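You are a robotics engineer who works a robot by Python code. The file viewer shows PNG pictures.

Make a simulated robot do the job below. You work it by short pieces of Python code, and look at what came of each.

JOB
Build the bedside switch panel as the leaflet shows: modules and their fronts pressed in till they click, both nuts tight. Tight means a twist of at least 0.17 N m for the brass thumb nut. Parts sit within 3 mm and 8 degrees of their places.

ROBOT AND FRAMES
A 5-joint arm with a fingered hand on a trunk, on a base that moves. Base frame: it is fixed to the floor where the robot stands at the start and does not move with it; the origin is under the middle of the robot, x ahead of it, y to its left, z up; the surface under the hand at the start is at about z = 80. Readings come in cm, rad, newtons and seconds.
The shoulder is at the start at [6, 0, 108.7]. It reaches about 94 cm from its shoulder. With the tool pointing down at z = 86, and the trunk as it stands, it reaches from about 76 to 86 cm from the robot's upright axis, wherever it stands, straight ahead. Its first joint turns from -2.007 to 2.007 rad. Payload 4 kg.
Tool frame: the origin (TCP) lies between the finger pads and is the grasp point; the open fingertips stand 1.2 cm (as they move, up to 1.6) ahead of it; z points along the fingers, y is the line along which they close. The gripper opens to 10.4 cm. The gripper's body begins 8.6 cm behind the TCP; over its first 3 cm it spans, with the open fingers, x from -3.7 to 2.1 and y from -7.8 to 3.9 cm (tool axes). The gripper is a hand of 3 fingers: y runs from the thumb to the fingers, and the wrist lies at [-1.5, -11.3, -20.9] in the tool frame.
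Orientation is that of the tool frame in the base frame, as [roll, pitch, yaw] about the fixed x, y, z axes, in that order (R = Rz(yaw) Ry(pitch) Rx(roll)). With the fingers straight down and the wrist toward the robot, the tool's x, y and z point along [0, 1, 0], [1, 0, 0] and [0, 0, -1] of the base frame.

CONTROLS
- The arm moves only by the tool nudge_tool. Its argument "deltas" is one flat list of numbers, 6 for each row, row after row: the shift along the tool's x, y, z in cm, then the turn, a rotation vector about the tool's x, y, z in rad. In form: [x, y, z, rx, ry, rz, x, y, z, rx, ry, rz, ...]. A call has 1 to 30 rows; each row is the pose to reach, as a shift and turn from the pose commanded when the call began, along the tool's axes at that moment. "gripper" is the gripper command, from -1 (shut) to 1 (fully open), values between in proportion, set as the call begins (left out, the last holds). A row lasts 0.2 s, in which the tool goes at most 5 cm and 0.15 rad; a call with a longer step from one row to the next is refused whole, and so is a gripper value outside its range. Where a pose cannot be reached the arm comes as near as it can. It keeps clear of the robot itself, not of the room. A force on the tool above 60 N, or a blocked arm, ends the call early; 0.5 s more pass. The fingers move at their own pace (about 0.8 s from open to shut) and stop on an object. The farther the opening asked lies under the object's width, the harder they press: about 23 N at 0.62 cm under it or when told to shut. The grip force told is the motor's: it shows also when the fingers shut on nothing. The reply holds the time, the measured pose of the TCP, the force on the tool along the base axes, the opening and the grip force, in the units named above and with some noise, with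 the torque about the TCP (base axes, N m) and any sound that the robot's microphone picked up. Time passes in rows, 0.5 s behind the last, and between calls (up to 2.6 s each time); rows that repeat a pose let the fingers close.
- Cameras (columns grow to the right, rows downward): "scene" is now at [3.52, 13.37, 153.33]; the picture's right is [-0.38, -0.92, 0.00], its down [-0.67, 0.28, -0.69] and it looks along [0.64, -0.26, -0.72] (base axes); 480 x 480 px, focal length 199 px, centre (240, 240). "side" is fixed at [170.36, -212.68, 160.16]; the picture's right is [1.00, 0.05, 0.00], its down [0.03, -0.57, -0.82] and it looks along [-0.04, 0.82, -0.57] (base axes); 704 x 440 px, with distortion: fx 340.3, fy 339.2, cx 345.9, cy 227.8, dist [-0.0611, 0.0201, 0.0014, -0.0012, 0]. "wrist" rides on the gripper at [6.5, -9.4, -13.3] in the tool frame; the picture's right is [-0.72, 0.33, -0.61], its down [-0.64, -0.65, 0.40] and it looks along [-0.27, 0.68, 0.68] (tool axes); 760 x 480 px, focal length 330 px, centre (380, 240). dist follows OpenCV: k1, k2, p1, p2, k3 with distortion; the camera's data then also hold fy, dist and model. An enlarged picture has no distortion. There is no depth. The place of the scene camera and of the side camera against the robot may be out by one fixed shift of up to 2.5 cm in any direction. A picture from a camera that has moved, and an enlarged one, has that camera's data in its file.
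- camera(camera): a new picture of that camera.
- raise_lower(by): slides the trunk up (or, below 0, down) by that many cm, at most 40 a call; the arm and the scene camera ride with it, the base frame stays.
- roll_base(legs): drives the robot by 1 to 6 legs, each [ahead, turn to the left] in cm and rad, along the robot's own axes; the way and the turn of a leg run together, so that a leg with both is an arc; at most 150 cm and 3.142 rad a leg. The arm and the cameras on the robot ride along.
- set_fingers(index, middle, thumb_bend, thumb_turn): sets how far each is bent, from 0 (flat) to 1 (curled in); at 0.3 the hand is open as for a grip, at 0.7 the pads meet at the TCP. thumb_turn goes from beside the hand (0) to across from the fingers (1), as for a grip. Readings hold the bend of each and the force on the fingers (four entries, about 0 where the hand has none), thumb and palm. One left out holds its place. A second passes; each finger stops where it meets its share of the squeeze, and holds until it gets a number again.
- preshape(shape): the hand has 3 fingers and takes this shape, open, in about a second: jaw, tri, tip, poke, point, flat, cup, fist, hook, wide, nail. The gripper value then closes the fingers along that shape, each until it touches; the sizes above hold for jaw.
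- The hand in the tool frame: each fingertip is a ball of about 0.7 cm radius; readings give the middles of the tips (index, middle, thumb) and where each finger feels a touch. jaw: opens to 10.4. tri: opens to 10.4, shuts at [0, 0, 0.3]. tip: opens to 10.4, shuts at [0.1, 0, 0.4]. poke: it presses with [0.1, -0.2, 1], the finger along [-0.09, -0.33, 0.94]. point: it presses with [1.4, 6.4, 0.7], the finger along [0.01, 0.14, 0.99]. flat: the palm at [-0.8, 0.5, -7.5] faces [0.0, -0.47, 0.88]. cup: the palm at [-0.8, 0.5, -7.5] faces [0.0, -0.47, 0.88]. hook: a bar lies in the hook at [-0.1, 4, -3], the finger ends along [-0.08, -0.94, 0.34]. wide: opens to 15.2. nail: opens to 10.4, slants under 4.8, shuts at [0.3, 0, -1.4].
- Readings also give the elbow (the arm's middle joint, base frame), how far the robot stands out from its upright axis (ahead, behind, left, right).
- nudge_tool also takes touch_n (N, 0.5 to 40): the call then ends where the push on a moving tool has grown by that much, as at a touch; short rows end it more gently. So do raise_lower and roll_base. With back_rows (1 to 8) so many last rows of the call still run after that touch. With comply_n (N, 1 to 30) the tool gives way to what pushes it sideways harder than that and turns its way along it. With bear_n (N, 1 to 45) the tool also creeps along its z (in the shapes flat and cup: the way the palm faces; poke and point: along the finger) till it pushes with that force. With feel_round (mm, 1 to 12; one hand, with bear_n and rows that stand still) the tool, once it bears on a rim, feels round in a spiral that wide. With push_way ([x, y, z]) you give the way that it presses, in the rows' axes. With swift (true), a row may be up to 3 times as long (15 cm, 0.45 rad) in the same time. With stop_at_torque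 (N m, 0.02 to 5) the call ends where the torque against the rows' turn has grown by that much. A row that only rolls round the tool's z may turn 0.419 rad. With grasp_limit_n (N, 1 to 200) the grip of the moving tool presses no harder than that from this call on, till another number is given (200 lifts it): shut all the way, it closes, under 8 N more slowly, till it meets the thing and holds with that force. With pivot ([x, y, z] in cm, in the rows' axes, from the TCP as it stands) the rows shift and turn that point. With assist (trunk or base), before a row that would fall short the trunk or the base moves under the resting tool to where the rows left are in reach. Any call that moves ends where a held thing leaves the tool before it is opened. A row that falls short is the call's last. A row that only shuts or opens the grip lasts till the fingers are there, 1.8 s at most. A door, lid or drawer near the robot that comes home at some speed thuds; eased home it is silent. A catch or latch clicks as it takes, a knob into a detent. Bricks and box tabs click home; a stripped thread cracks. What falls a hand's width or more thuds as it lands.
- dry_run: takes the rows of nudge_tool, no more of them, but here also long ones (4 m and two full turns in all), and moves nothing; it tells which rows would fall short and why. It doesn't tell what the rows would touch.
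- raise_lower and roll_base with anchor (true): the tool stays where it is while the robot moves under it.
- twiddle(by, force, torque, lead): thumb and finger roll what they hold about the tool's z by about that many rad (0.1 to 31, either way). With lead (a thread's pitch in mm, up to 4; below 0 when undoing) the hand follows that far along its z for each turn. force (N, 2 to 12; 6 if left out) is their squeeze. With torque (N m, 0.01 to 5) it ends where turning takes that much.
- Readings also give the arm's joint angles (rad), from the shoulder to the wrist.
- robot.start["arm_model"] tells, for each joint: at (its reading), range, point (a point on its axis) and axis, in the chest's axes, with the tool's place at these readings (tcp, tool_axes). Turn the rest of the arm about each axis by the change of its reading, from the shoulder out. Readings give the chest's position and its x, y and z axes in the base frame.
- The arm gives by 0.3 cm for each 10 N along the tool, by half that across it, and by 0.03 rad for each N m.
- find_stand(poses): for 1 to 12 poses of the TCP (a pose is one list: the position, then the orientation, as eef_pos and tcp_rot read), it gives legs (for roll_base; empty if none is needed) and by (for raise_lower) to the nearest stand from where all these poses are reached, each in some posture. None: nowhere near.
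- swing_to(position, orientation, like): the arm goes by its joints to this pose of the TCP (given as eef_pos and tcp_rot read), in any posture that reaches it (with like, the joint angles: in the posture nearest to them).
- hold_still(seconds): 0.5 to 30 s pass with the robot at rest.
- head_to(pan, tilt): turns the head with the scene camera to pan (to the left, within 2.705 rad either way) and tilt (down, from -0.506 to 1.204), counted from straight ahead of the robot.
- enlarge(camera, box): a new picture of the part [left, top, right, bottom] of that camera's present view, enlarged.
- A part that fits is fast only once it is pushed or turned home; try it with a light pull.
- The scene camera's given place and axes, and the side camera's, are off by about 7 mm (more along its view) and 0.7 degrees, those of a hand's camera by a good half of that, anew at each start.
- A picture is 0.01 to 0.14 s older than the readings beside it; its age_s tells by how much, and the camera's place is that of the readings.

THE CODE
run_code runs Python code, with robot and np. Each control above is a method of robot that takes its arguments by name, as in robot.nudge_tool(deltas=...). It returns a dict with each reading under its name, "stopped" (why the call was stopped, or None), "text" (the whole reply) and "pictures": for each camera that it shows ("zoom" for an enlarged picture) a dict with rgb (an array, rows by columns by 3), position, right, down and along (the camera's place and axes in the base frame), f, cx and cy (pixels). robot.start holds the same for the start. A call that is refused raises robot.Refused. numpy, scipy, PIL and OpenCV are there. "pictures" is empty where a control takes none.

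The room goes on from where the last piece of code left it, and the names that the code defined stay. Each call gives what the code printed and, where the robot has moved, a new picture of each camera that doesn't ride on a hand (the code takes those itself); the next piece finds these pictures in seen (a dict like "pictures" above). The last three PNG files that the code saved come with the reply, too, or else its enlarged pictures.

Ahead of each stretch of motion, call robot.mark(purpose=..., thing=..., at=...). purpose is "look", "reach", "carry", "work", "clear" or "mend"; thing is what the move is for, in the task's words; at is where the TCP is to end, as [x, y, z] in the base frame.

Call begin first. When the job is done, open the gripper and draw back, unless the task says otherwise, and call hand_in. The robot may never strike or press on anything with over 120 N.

Request:
begin()

```text
The code runs in /workdir/runs/start0.
clock: 0.0
eef_pos: [56.33, 1.57, 102.03]
tcp_rot: [-3.141, 0.001, 1.571]
contact_force: [0.1, 0.1, 0.2]
moment: [0.03, 0.0, 0.03]
width: 10.37
grasp_force: 0.0
shape: jaw
bend: [0.3, 0.3, 0.3, 0.97]
finger forces: [0.1, 0.0, 0.1, 0.1, 0.0, 0.0]
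fingertips: [[0.63, 5.91, 0.33], [-1.09, 5.92, 0.39], [0.03, -5.83, 0.25]]
joint angles: [0.0, 0.15, 0.0, 2.082, 0.0, 0.264, 0.0]
elbow: [14.71, 0.04, 141.67]
trunk travel left (down, up): [-60.0, 39.0]
robot x, y, heading: [0.26, -0.08, 0.005]
stands out: [64.0, 28.6, 32.6, 32.6]
chest position: [0.18, -0.02, 108.76]
chest axes: [[1.0, 0.0, 0.0], [0.0, 1.0, -0.0001], [0.0, 0.0001, 1.0]]
head pan, tilt: [-0.391, 0.81]
at 0 s; pictures: scene, side
```

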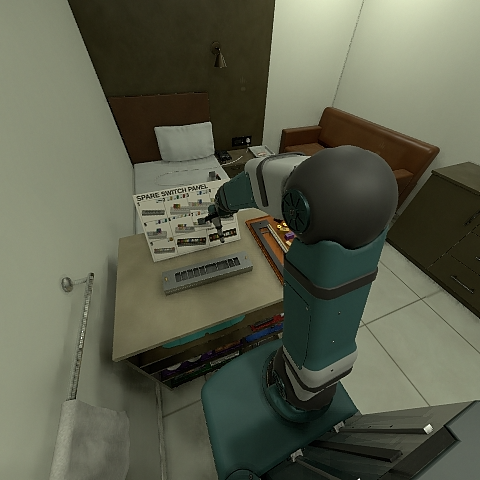

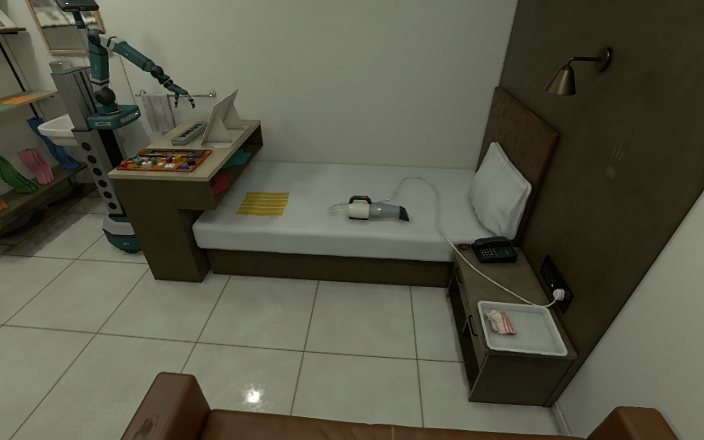

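```python
from PIL import Image
import json
print(robot.start.keys())
print(robot.start['arm_model'])
def save(p,name,scale=1):
    im=Image.fromarray(np.asarray(p['rgb']).astype(np.uint8))
    if scale!=1: im=im.resize((int(im.width*scale),int(im.height*scale)),Image.LANCZOS)
    im.save(name)
r=robot.enlarge(camera='scene',box=[130,175,250,265]); z1=r['pictures']['zoom']; save(z1,'a.png'); print(z1['rgb'].shape, {k:v for k,v in z1.items() if k!='rgb'})
r=robot.enlarge(camera='side',box=[105,110,235,190]); z2=r['pictures']['zoom']; save(z2,'b.png')
r=robot.camera(camera='wrist'); w=r['pictures']['wrist']; save(w,'c.png'); print({k:v for k,v in w.items() if k!='rgb'})
```

```text
dict_keys(['stopped', 'text', 'clock', 'eef_pos', 'tcp_rot', 'contact_force', 'moment', 'width', 'grasp_force', 'shape', 'bend', 'finger forces', 'fingertips', 'joint angles', 'elbow', 'trunk travel left (down, up)', 'robot x, y, heading', 'stands out', 'chest position', 'chest axes', 'head pan, tilt', 'pictures', 'arm_model'])
{'at': [-0.0007, 0.15027, 0.0, 2.08183, 0.0, 0.26372, 0.00052], 'range': [[-1.95477, 1.95477], [-0.31416, 2.70526], [0.0, 0.0], [0.03491, 2.56563], [0.0, 0.0], [-2.00713, 2.00713], [-3.00197, 3.00197]], 'point': [[6.0, -0.01, -9.99], [6.0, -0.01, 0.01], [7.52, -0.01, 10.07], [14.77, 0.0, 33.0], [26.03, 0.0, 28.98], [45.06, 0.02, 14.17], [49.27, 0.02, 8.58]], 'axis': [[0.0, 0.0001, -1.0], [-0.0007, 1.0, 0.0001], [0.0, 0.0, 0.0], [-0.0007, 1.0, 0.0001], [0.0, 0.0, 0.0], [-0.0007, 1.0, 0.0001], [0.6018, 0.0005, -0.7986]], 'slides': [False, False, False, False, False, False, False], 'tcp': [56.4, 1.54, -6.75], 'tool_axes': [[-0.0002, 1.0, 0.0004], [1.0, 0.0002, 0.0], [0.0, 0.0004, -1.0]]}
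(480, 480, 3) {'position': array([  3.52,  13.37, 153.33]), 'right': array([-3.818e-01, -9.242e-01,  1.000e-04]), 'down': array([-0.6696,  0.2766, -0.6893]), 'along': array([ 0.6371, -0.2633, -0.7244]), 'f': 795.1, 'cx': 440.0, 'cy': 320.0, 'age_s': 0.134}
{'position': array([ 46.94,   8.1 , 115.22]), 'right': array([ 0.3254, -0.7191,  0.6141]), 'down': array([-0.6522, -0.6409, -0.4049]), 'along': array([ 0.6847, -0.2688, -0.6775]), 'f': 329.7, 'cx': 380.0, 'cy': 240.0, 'age_s': 0.128}
at 0 s; pictures: a.png, b.png, c.png
```

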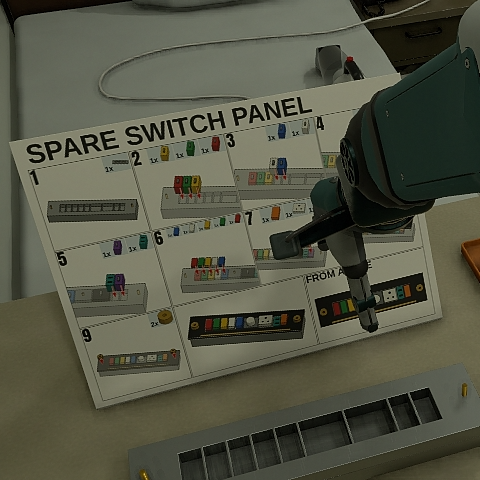

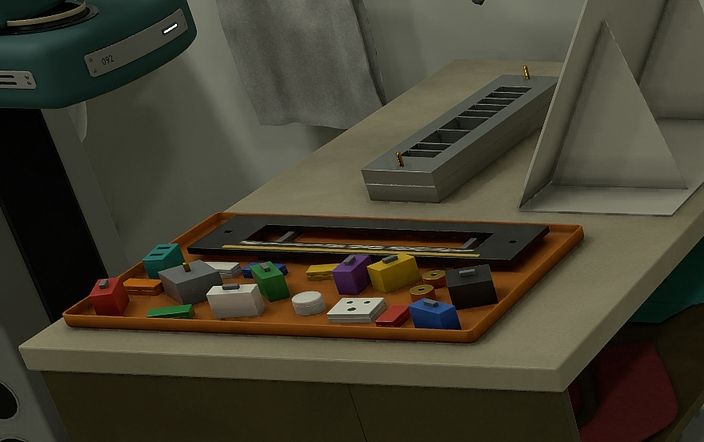

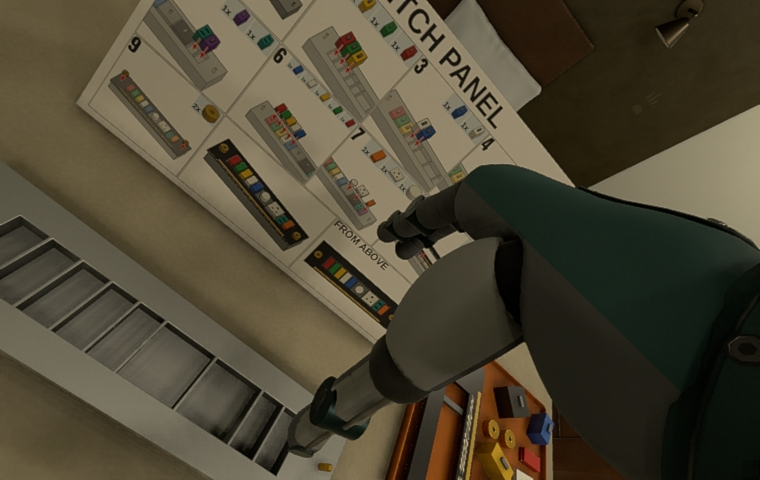

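```python
def zoom(cam,box,name=None,scale=1):
    r=robot.enlarge(camera=cam,box=box); z=r['pictures']['zoom']
    if name: save(z,name,scale)
    return z
z=zoom('scene',[135,190,190,245],'a.png',2)
z=zoom('scene',[165,185,220,240],'b.png',2)
z=zoom('wrist',[200,0,520,230],'c.png',1.5)
```

```text
at 0 s; pictures: a.png, b.png, c.png
```

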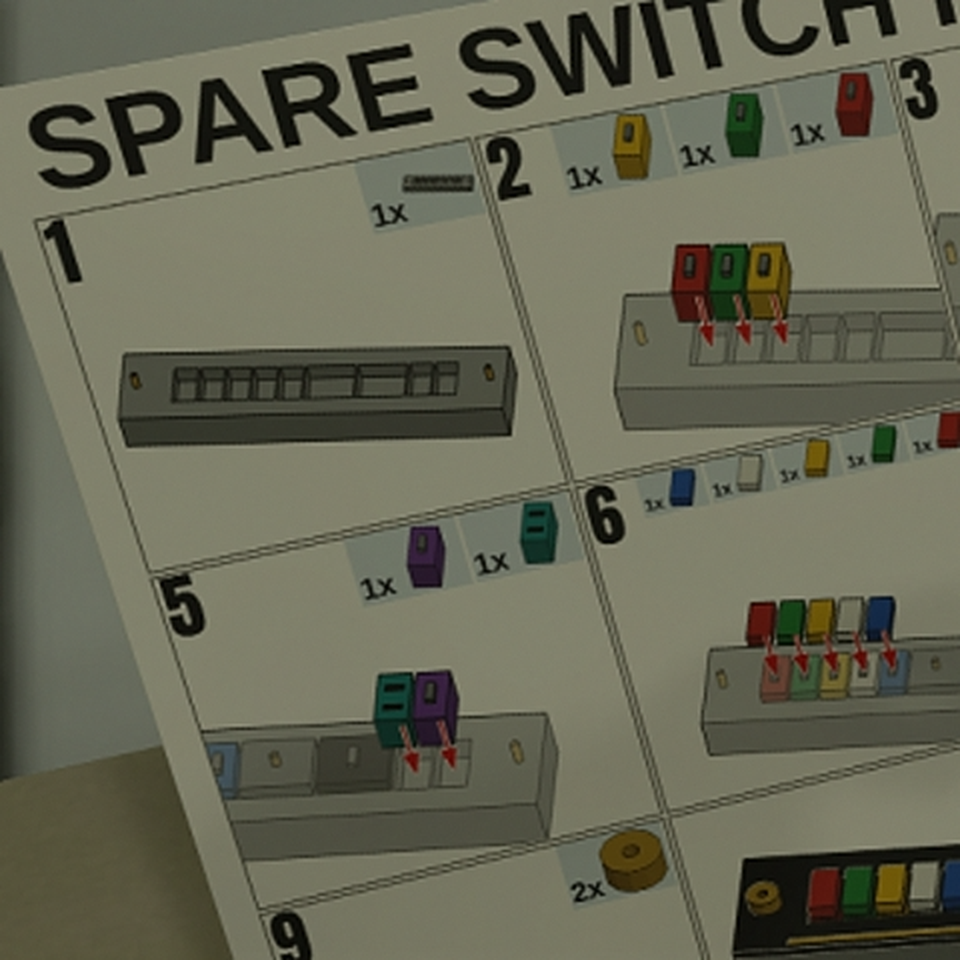

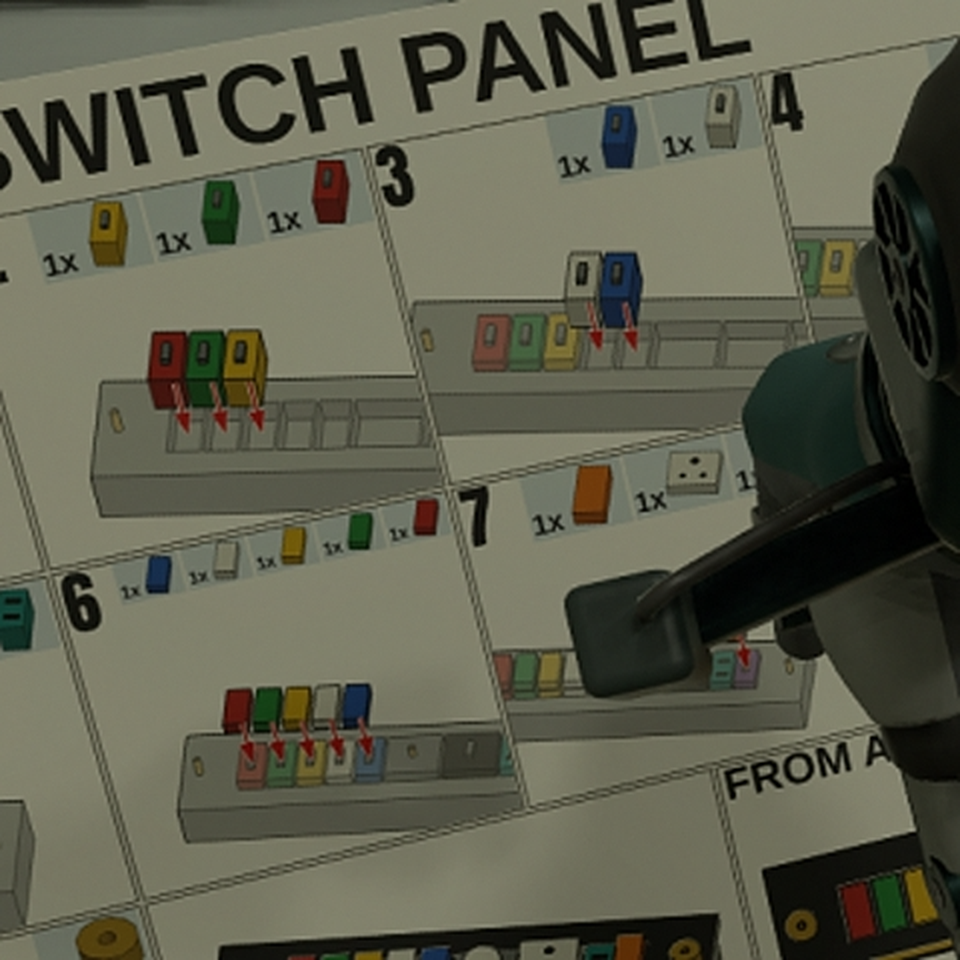

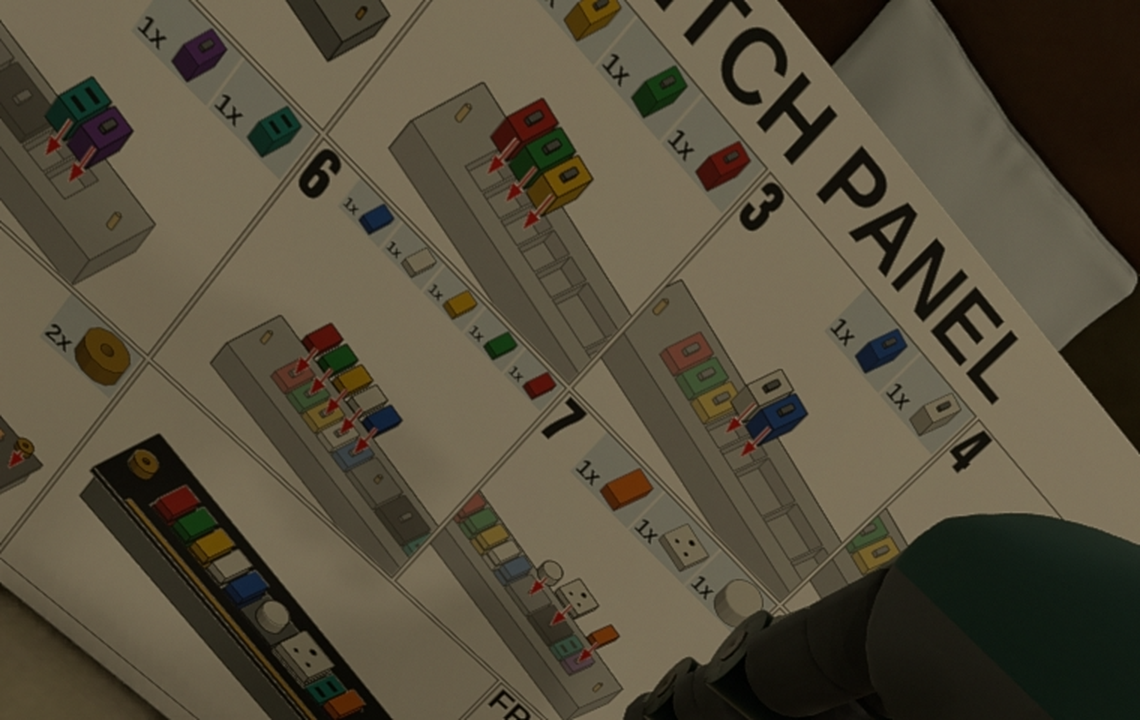

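```python
z=zoom('scene',[148,225,208,265],'a.png',2)
z=zoom('wrist',[180,130,420,340],'b.png',1.5)
z=zoom('scene',[155,225,260,310],'c.png',2)
```

```text
at 0 s; pictures: a.png, b.png, c.png
```

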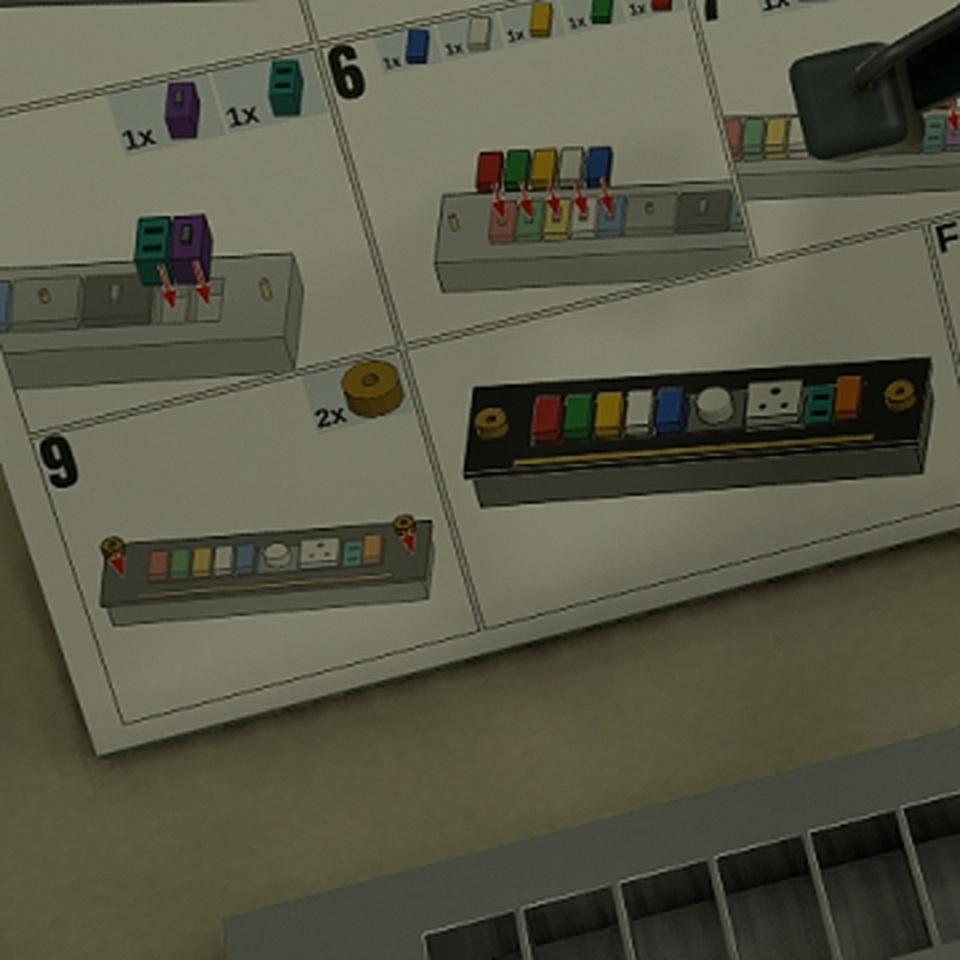

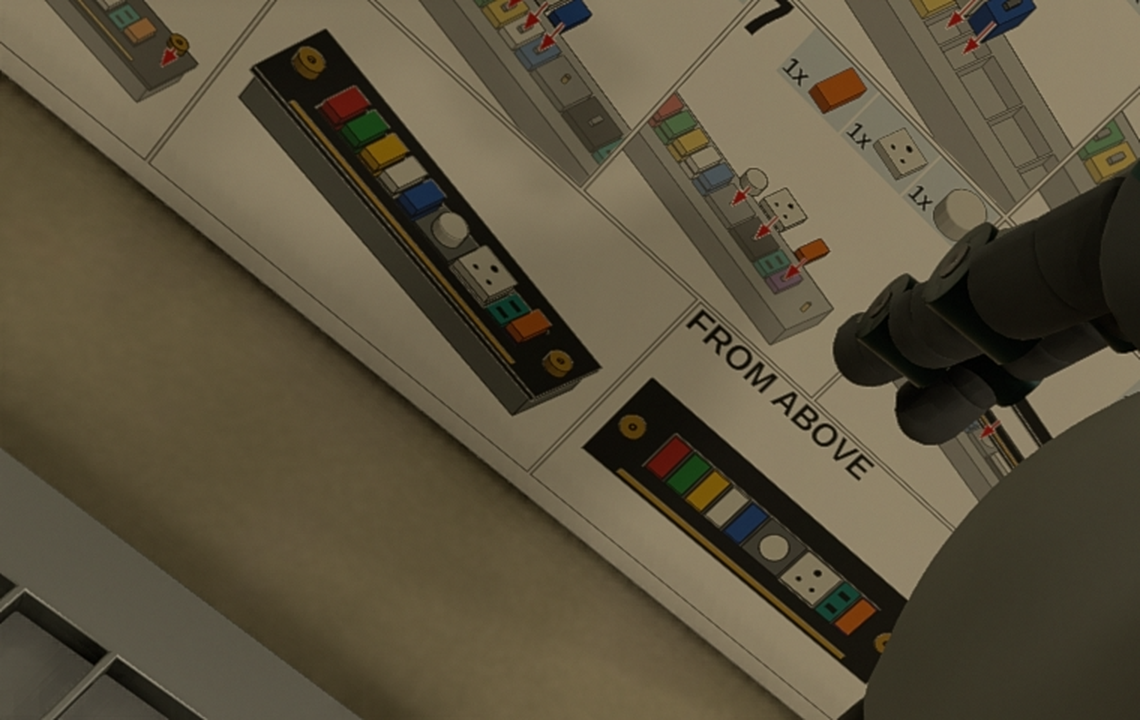

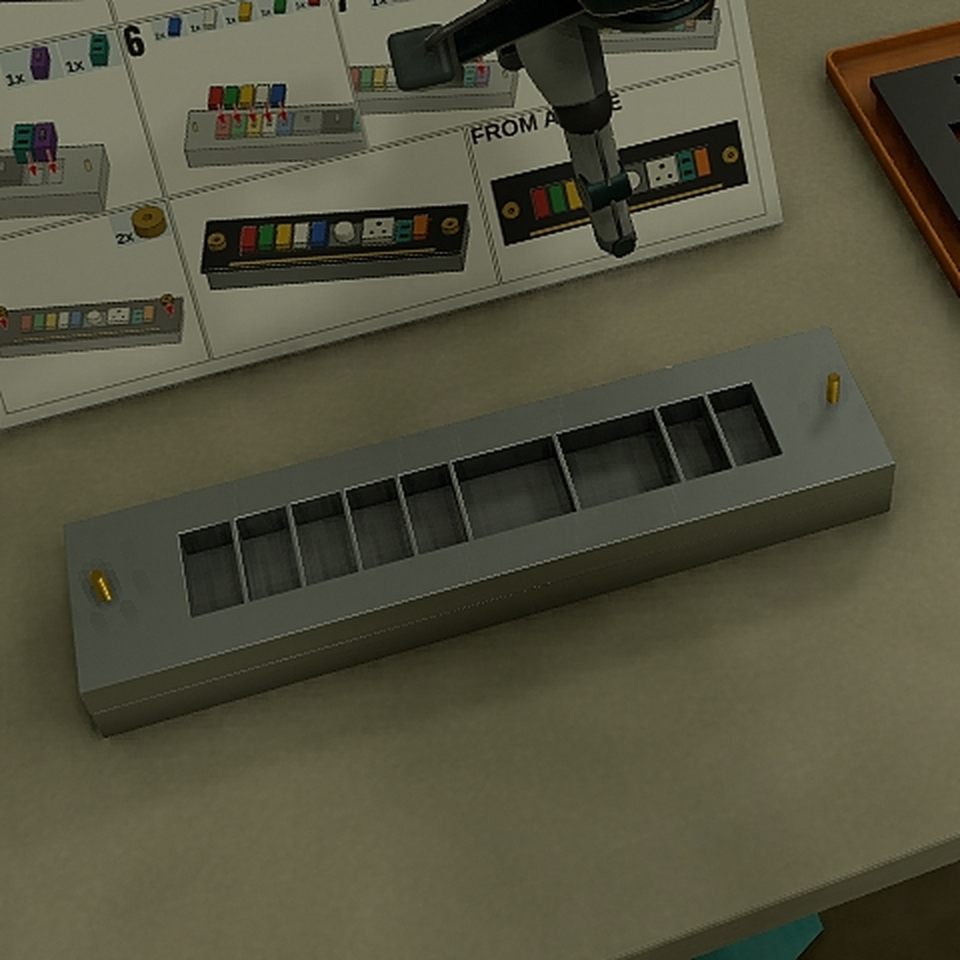

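```python
z=zoom('side',[112,142,168,177],'a.png',1.8)
z=zoom('side',[160,142,216,177],'b.png',1.8)
z=zoom('scene',[235,205,315,295],'c.png',2)
```

```text
at 0 s; pictures: a.png, b.png, c.png
```

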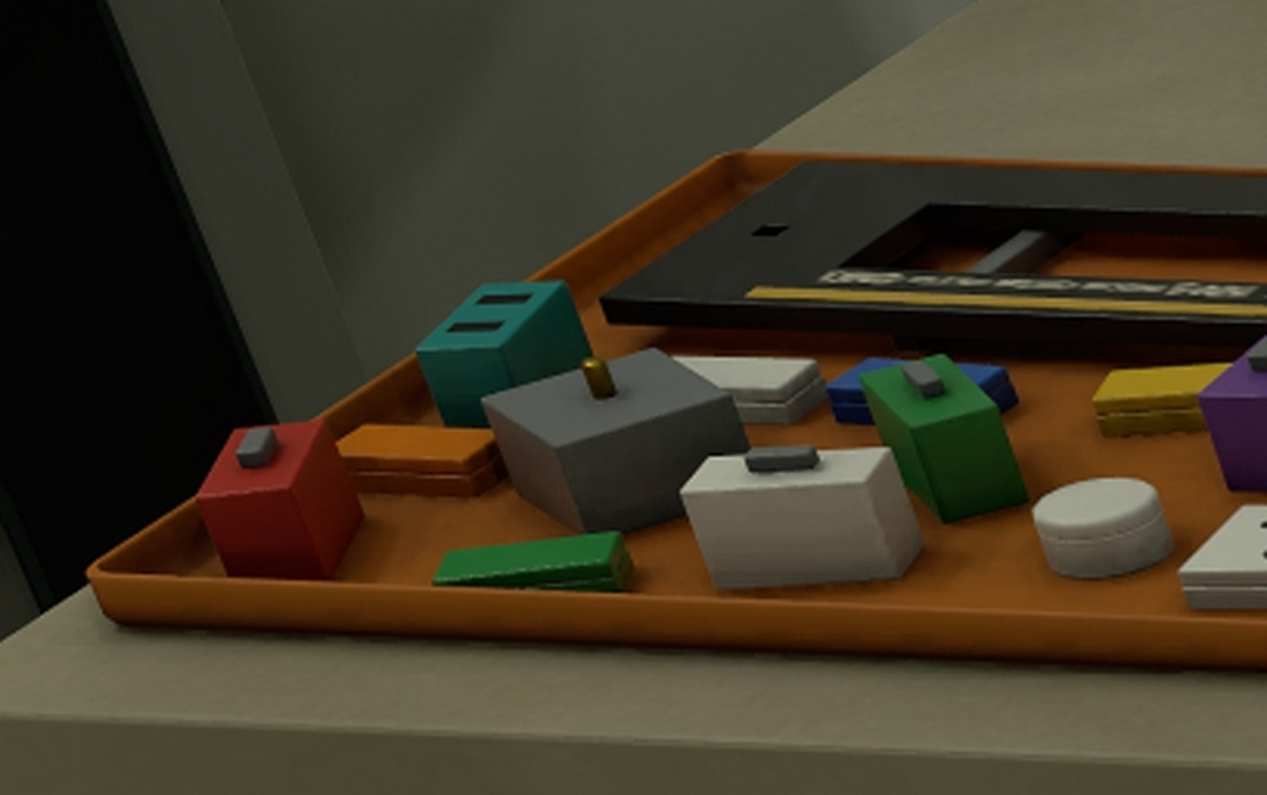

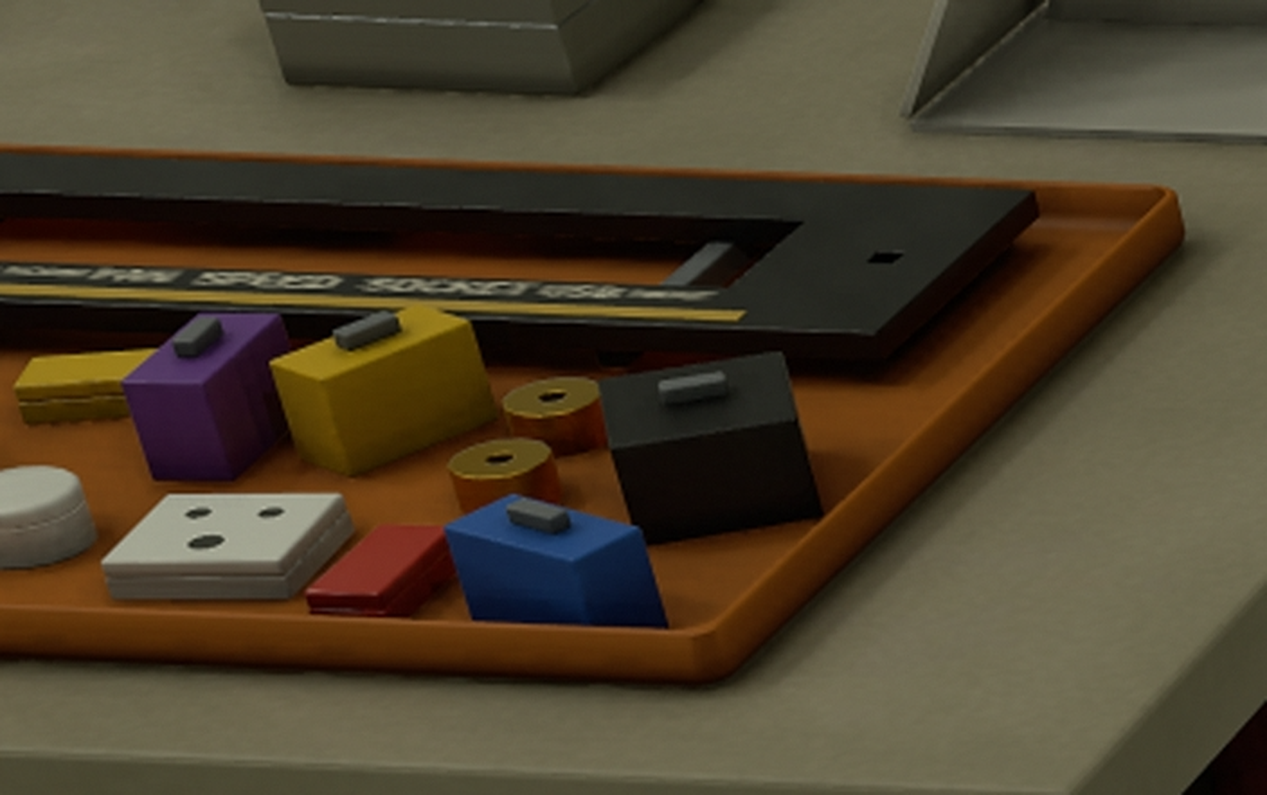

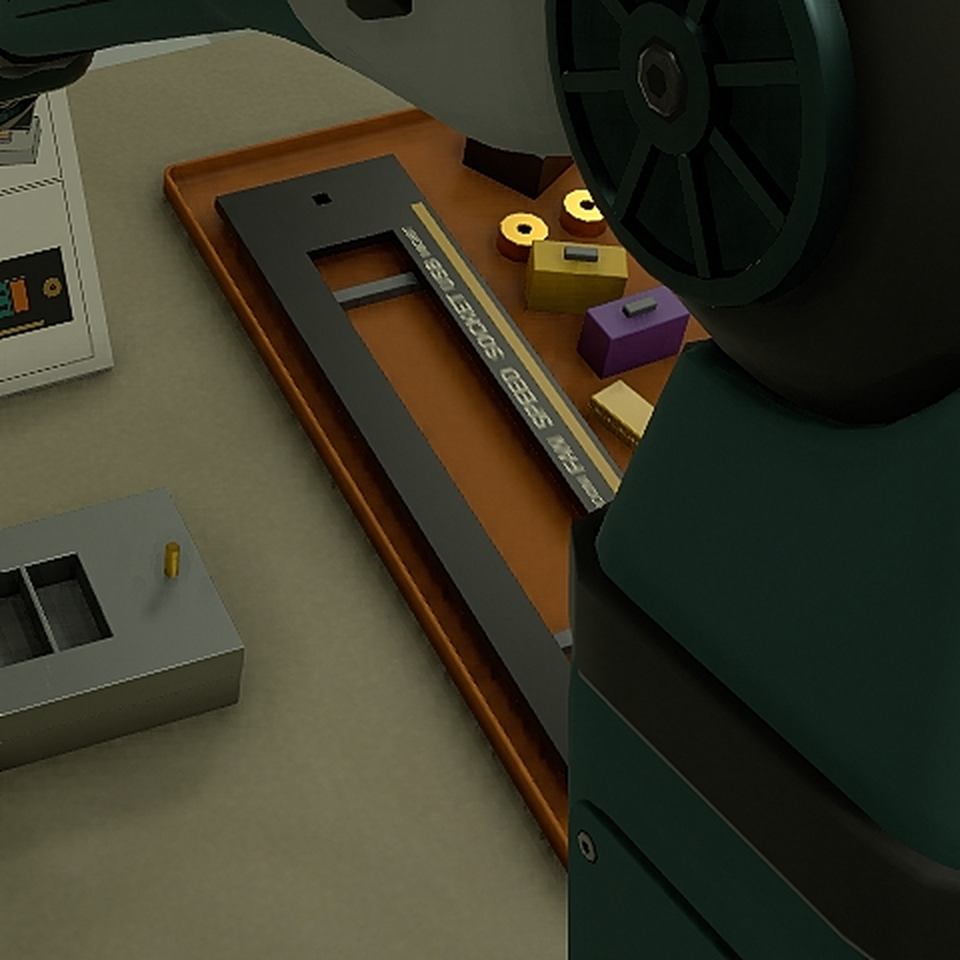

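```python
import time, cv2
from scipy.spatial.transform import Rotation as Rot
from scipy.optimize import least_squares
np.set_printoptions(precision=3,suppress=True,linewidth=150)
def ray(p,u,v):
    if 'dist' in p and p.get('dist') is not None:
        K=np.array([[p['f'],0,p['cx']],[0,p.get('fy',p['f']),p['cy']],[0,0,1.]])
        x,y=cv2.undistortPoints(np.array([[[u,v]]],float),K,np.array(p['dist'],float))[0,0]
    else:
        x=(u-p['cx'])/p['f']; y=(v-p['cy'])/p['f']
    d=np.array(p['along'])+x*np.array(p['right'])+y*np.array(p['down'])
    return np.array(p['position'],float),d/np.linalg.norm(d)
def onz(p,u,v,z):
    o,d=ray(p,u,v); return o+d*(z-o[2])/d[2]
def proj(p,X):
    X=np.atleast_2d(X)-np.array(p['position'])
    zc=X@np.array(p['along'])
    return np.c_[p['cx']+p['f']*(X@np.array(p['right']))/zc, p['cy']+p['f']*(X@np.array(p['down']))/zc]
S0=robot.start['pictures']['scene']; D0=robot.start['pictures']['side']
print({k:v for k,v in D0.items() if k!='rgb'})
for uv in [(113,361),(120,238),(283,300)]: print('desk',onz(S0,*uv,80))
for uv in [(108,174),(209,179),(260,121)]: print('desk side',onz(D0,*uv,80))
for uv in [(156,280),(201,282),(210,273),(104,250),(140,252),(170,380),(0,250),(60,215)]: print('floor side',uv,onz(D0,*uv,0))
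for uv in [(163,480),(160,385),(385,245),(465,330)]: print('floor scene',uv,onz(S0,*uv,0))
z=zoom('scene',[155,225,260,310])
for uv in [(65,524),(828,327),(895,464),(80,692),(180,534),(752,384),(781,454),(192,616)]: print('box',onz(z,uv[0]/2,uv[1]/2,84))
print(onz(z,106/2,736/2,80),onz(z,890/2,511/2,80))
z=zoom('side',[0,0,300,300],'a.png',1.6)
save(S0,'b.png',2)
```

```text
{'position': array([ 170.36, -212.68,  160.16]), 'right': array([0.999, 0.05 , 0.   ]), 'down': array([ 0.029, -0.571, -0.82 ]), 'along': array([-0.041,  0.819, -0.572]), 'f': 340.3, 'cx': 345.9, 'cy': 227.8, 'fy': 339.2, 'dist': array([-0.061,  0.02 ,  0.001, -0.001,  0.   ]), 'model': 'radial', 'age_s': 0.135}
desk [33.868 45.129 80.   ]
desk [92.872 43.19  80.   ]
desk [ 31.236 -16.493  80.   ]
desk side [ 30.829 -52.097  80.   ]
desk side [ 90.472 -56.401  80.   ]
desk side [91.801 42.178 80.   ]
floor side (156, 280) [ 32.349 -52.1     0.   ]
floor side (201, 282) [ 64.367 -52.165   0.   ]
floor side (210, 273) [ 67.149 -43.017   0.   ]
floor side (104, 250) [-25.683 -22.201   0.   ]
floor side (140, 252) [  4.276 -23.054   0.   ]
floor side (170, 380) [  76.505 -122.953    0.   ]
floor side (0, 250) [-109.775  -26.508    0.   ]
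floor side (60, 215) [-99.656  24.658   0.   ]
floor scene (163, 480) [ 1.216 55.588  0.   ]
floor scene (160, 385) [41.297 52.147  0.   ]
floor scene (385, 245) [  74.18  -178.986    0.   ]
floor scene (465, 330) [ -11.003 -161.818    0.   ]
box [59.705 25.291 84.   ]
box [ 57.236 -11.583  84.   ]
box [ 48.306 -11.116  84.   ]
box [50.718 25.829 84.   ]
box [57.155 20.538 84.   ]
box [55.308 -6.706 84.   ]
box [50.881 -6.398 84.   ]
box [52.636 20.79  84.   ]
[50.8   25.786 80.   ] [ 48.44  -11.119  80.   ]
at 0 s; pictures: a.png, b.png
```

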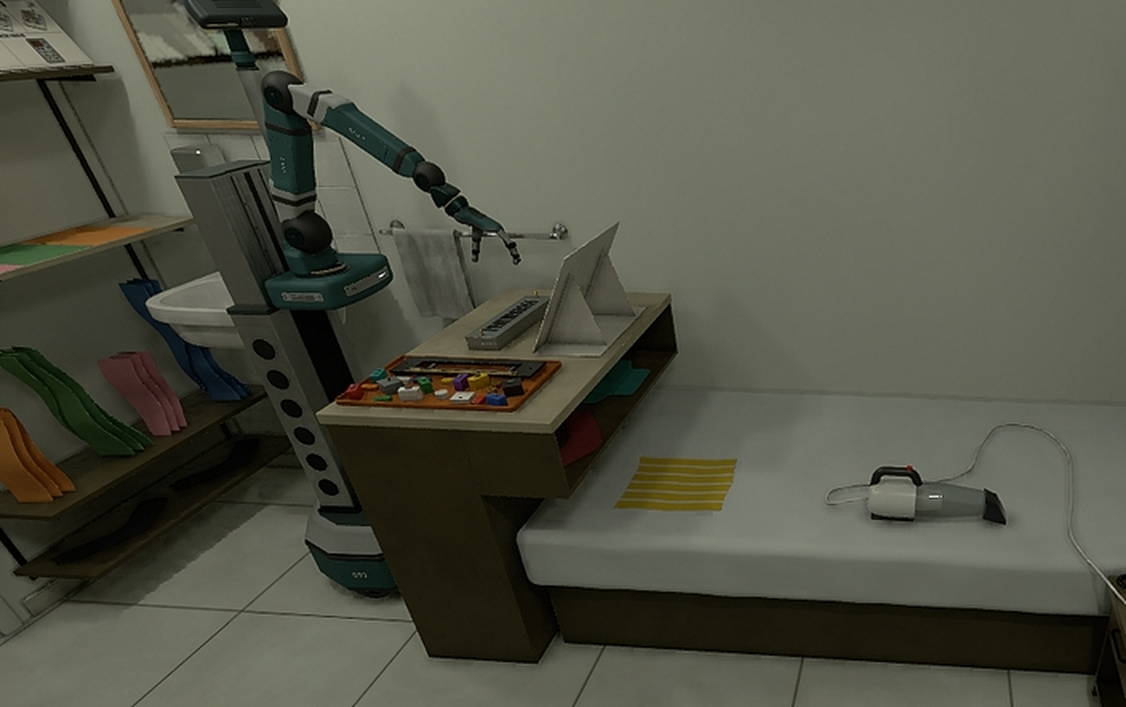

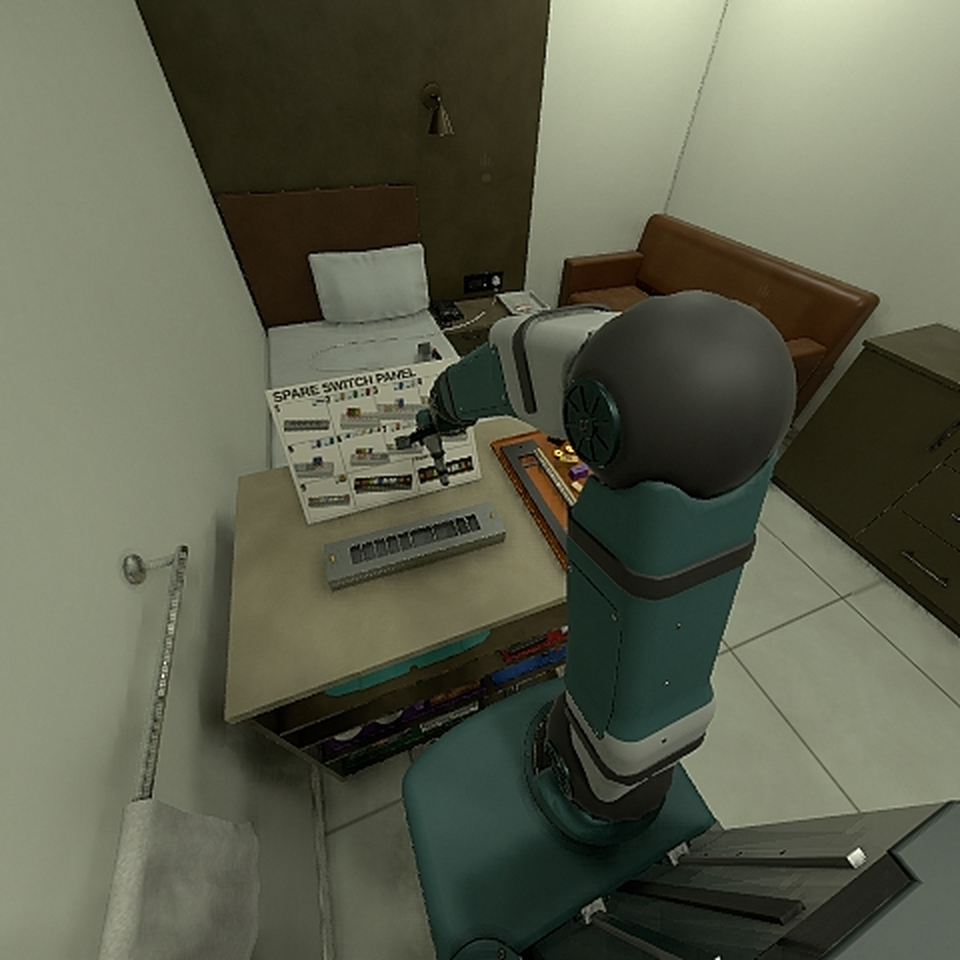

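```python
ZA=zoom('side',[112,142,168,177]); ZB=zoom('side',[160,142,216,177])
print(ZA['rgb'].shape,{k:v for k,v in ZA.items() if k!='rgb'})
def P(Z,pts,z,s=1.8): return np.array([onz(Z,(u+.5)/s-.5,(v+.5)/s-.5,z) for u,v in pts])
def height(Z,top,bot,z0=80.3,s=1.8):
    b=P(Z,[bot],z0,s)[0]; o,d=ray(Z,top[0]/s,top[1]/s)
    t=np.dot(b[:2]-o[:2],d[:2])/np.dot(d[:2],d[:2]); return (o+t*d)[2]-z0
print(height(ZA,(560,445),(587,531)),height(ZA,(868,482),(898,578)),height(ZB,(203,381),(233,479)),height(ZB,(282,567),(288,598)))
def desc(name,Q):
    c=Q.mean(0); e1=(Q[1]-Q[0]+Q[2]-Q[3])/2; e2=(Q[3]-Q[0]+Q[2]-Q[1])/2
    print(name,c[:2].round(1),'e1 %.2f @%.0f'%(np.linalg.norm(e1),np.degrees(np.arctan2(e1[1],e1[0]))),'e2 %.2f @%.0f'%(np.linalg.norm(e2),np.degrees(np.arctan2(e2[1],e2[0]))))
H=83.2
for n,Z,p,z in [('red',ZA,[(234,428),(325,422),(293,489),(199,495)],H),('teal',ZA,[(474,284),(566,281),(506,344),(418,349)],H),
 ('grey',ZA,[(483,399),(655,349),(733,396),(560,445)],H),('white',ZA,[(712,457),(891,447),(868,482),(682,491)],H),
 ('green',ZA,[(860,373),(944,355),(990,395),(909,414)],H),('purple',ZB,[(203,314),(279,315),(203,381),(124,379)],H),
 ('yellow',ZB,[(272,363),(415,307),(468,322),(323,381)],H),('black',ZB,[(598,381),(783,352),(798,415),(613,446)],H),
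 ('blue',ZB,[(446,524),(514,494),(638,527),(573,559)],H),('socketF',ZB,[(167,494),(340,494),(282,567),(104,566)],81.3),
 ('redF',ZB,[(370,527),(450,526),(383,594),(307,594)],81.3),('orangeF',ZA,[(369,425),(499,429),(466,458),(336,454)],81.3),
 ('greenF',ZA,[(447,551),(622,533),(614,563),(433,583)],81.3),('whiteF',ZA,[(670,356),(819,360),(780,391),(631,387)],81.3),
 ('blueF',ZA,[(866,359),(1004,367),(967,396),(829,388)],81.3),('yellowF',ZB,[(33,355),(180,347),(162,378),(15,386)],81.3)]:
    desc(n,P(Z,p,z))
print('knob',P(ZA,[(1097,508),(1033,512),(1161,503)],81.8),'nuts',P(ZB,[(551,397),(500,458),(448,460),(553,455)],81.5))
print('plate',P(ZA,[(602,299),(804,161)],82),P(ZB,[(875,335),(1035,190)],82))
print('tray',P(ZA,[(88,570),(728,153)],81.5),P(ZB,[(715,630),(1172,188)],81.5))
z=zoom('side',[80,190,170,270],'a.png',1.6)
z=zoom('side',[0,80,170,200],'b.png',1.6)
```

```text
(442, 704, 3) {'position': array([ 170.36, -212.68,  160.16]), 'right': array([0.999, 0.05 , 0.   ]), 'down': array([ 0.029, -0.571, -0.82 ]), 'along': array([-0.041,  0.819, -0.572]), 'f': 4019.8, 'cx': 2837.7, 'cy': 1052.1, 'age_s': 0.135}
2.3877620193892852 2.65380612867952 2.717585741141832 0.8203071618167144
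red [ 35.7 -43.5] e1 2.23 @13 e2 4.50 @-68
teal [ 36.2 -34. ] e1 2.31 @10 e2 4.47 @-78
grey [ 42.5 -39.2] e1 4.36 @51 e2 4.73 @-37
white [ 49.8 -43.5] e1 4.48 @11 e2 2.21 @-77
green [ 50.4 -38. ] e1 2.02 @40 e2 3.69 @-44
purple [ 59. -36.] e1 2.08 @0 e2 4.31 @-89
yellow [ 63.3 -35.5] e1 4.39 @63 e2 2.12 @-28
black [ 73.4 -38.6] e1 4.48 @28 e2 4.53 @-62
blue [ 72.9 -46.6] e1 2.07 @66 e2 4.43 @-24
socketF [ 62.5 -43.1] e1 4.50 @2 e2 4.44 @-82
redF [ 67.3 -44.7] e1 1.97 @4 e2 4.06 @-87
orangeF [ 35.9 -38.1] e1 3.63 @-1 e2 1.91 @-83
greenF [ 43.1 -45.1] e1 4.17 @19 e2 2.04 @-67
whiteF [ 41.6 -33.2] e1 4.21 @-1 e2 2.12 @-87
blueF [ 47.  -33.2] e1 4.06 @-5 e2 1.98 @-89
yellowF [ 54.1 -33.1] e1 3.73 @11 e2 2.12 @-75
knob [[ 56.952 -42.46   81.8  ]
 [ 55.412 -42.789  81.8  ]
 [ 58.465 -42.068  81.8  ]] nuts [[ 67.37  -34.899  81.5  ]
 [ 67.795 -38.809  81.5  ]
 [ 66.503 -39.     81.5  ]
 [ 69.085 -38.554  81.5  ]]
plate [[ 36.567 -29.994  82.   ]
 [ 36.682 -19.822  82.   ]] [[ 74.84  -31.58   82.   ]
 [ 75.126 -21.38   82.   ]]
tray [[ 32.488 -46.871  81.5  ]
 [ 33.291 -18.096  81.5  ]] [[ 77.814 -48.722  81.5  ]
 [ 78.295 -19.819  81.5  ]]
at 0 s; pictures: a.png, b.png
```

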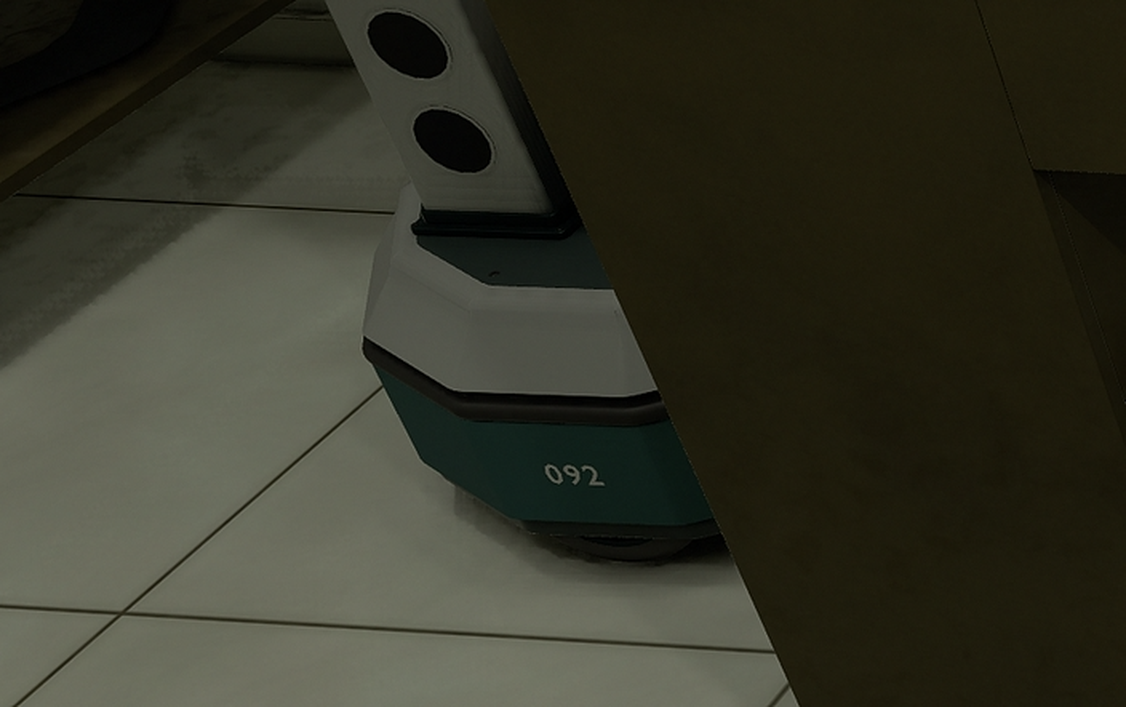

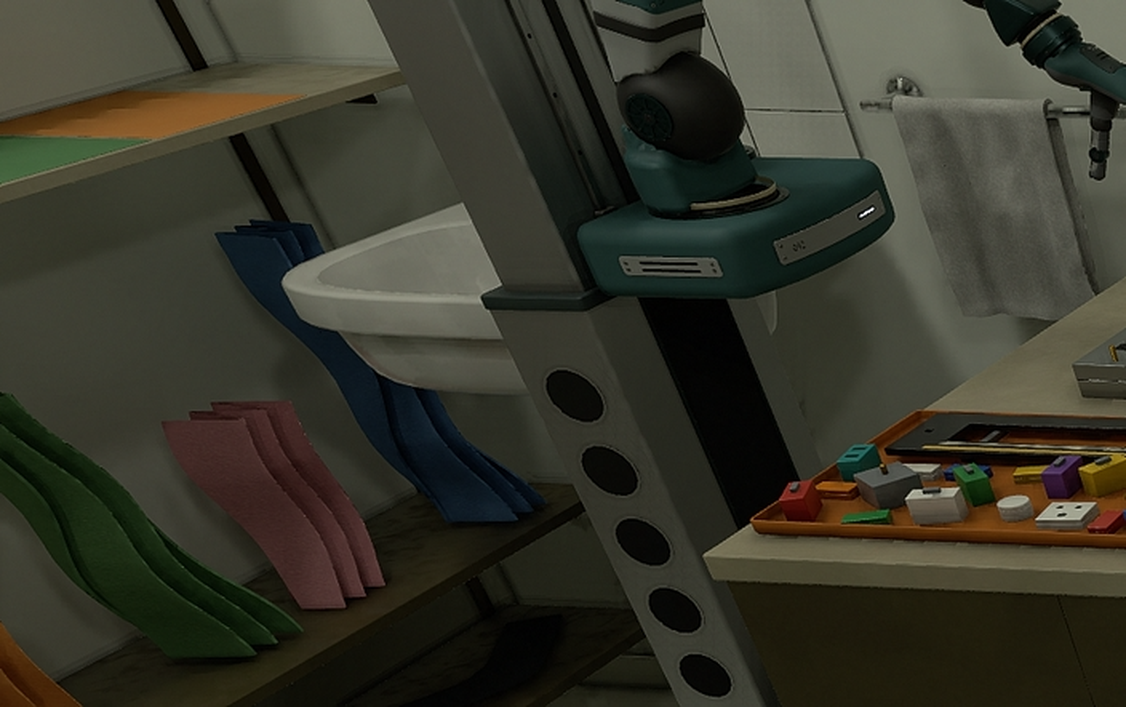

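```python
for i in range(4):
    r=robot.camera(camera='wrist'); w=r['pictures']['wrist']
    print(w['position'],w['right'],w['along'],r.get('eef_pos'),r.get('tcp_rot'),r.get('clock'))
print(r.keys()); print(r['text'])
print(robot.start['text'])
print([m for m in dir(robot) if not m.startswith('_')])
r=robot.dry_run(deltas=[0,0,15,0,0,0, -20,0,15,0,0,0]); print(r['text'])
r=robot.find_stand(poses=[[35.7,-43.5,84,-3.141,0,np.radians(90-68)]]); print(r)
```

```text
[ 46.94   8.1  115.22] [ 0.325 -0.719  0.614] [ 0.685 -0.269 -0.677] None None None
[ 46.94   8.1  115.22] [ 0.325 -0.719  0.614] [ 0.685 -0.269 -0.677] None None None
[ 46.94   8.1  115.22] [ 0.325 -0.719  0.614] [ 0.685 -0.269 -0.677] None None None
[ 46.94   8.1  115.22] [ 0.325 -0.719  0.614] [ 0.685 -0.269 -0.677] None None None
dict_keys(['stopped', 'text', 'taken', 'pictures'])
taken
clock: 0.0
eef_pos: [56.33, 1.57, 102.03]
tcp_rot: [-3.141, 0.001, 1.571]
contact_force: [0.1, 0.1, 0.2]
moment: [0.03, 0.0, 0.03]
width: 10.37
grasp_force: 0.0
shape: jaw
bend: [0.3, 0.3, 0.3, 0.97]
finger forces: [0.1, 0.0, 0.1, 0.1, 0.0, 0.0]
fingertips: [[0.63, 5.91, 0.33], [-1.09, 5.92, 0.39], [0.03, -5.83, 0.25]]
joint angles: [0.0, 0.15, 0.0, 2.082, 0.0, 0.264, 0.0]
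elbow: [14.71, 0.04, 141.67]
trunk travel left (down, up): [-60.0, 39.0]
robot x, y, heading: [0.26, -0.08, 0.005]
stands out: [64.0, 28.6, 32.6, 32.6]
chest position: [0.18, -0.02, 108.76]
chest axes: [[1.0, 0.0, 0.0], [0.0, 1.0, -0.0001], [0.0, 0.0001, 1.0]]
head pan, tilt: [-0.391, 0.81]
['Refused', 'start']
would fall short: row 2 (row 2: the arm can't take that pose from this posture; short by 17.7 cm and 0.017 rad; no clear posture reaches the last pose from here; it does with the tool turned by [-0.262, 0.0, 0.0] rad about the base axes; with assist the robot looks for a place from which the rows are in reach)
fingertips at the last pose, as now bent (base frame): [[62.2, -17.8, 86.6], [62.3, -19.5, 86.5], [50.5, -18.4, 86.7]]
{'stopped': None, 'text': 'legs: None\nby: None', 'legs': None, 'by': None, 'pictures': {}}
at 0 s; pictures: scene, side
```

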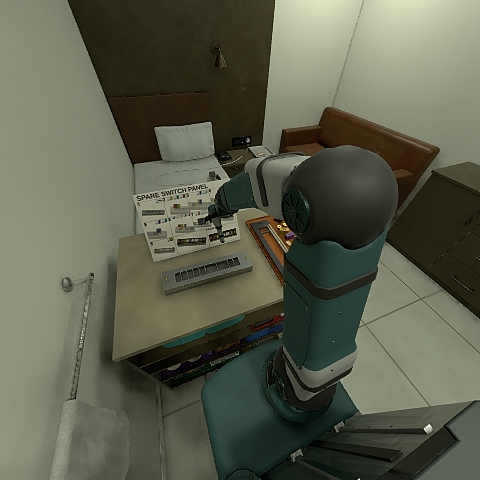

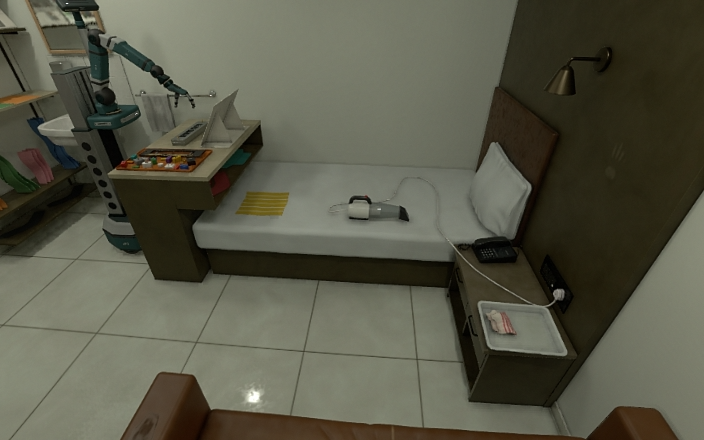

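```python
W0=robot.camera(camera='wrist')['pictures']['wrist']
def gam(p,g=0.6):
    return {'rgb':(255*(np.asarray(p['rgb'])/255.)**g).astype(np.uint8)}
z=zoom('wrist',[0,200,250,400]); save(gam(z),'a.png',1.5); W0a=z
z=zoom('wrist',[150,330,380,480]); save(gam(z),'b.png',1.5); W0b=z
z=zoom('wrist',[400,360,590,480]); save(gam(z),'c.png',1.5); W0c=z
```

```text
at 0 s; pictures: a.png, b.png, c.png
```

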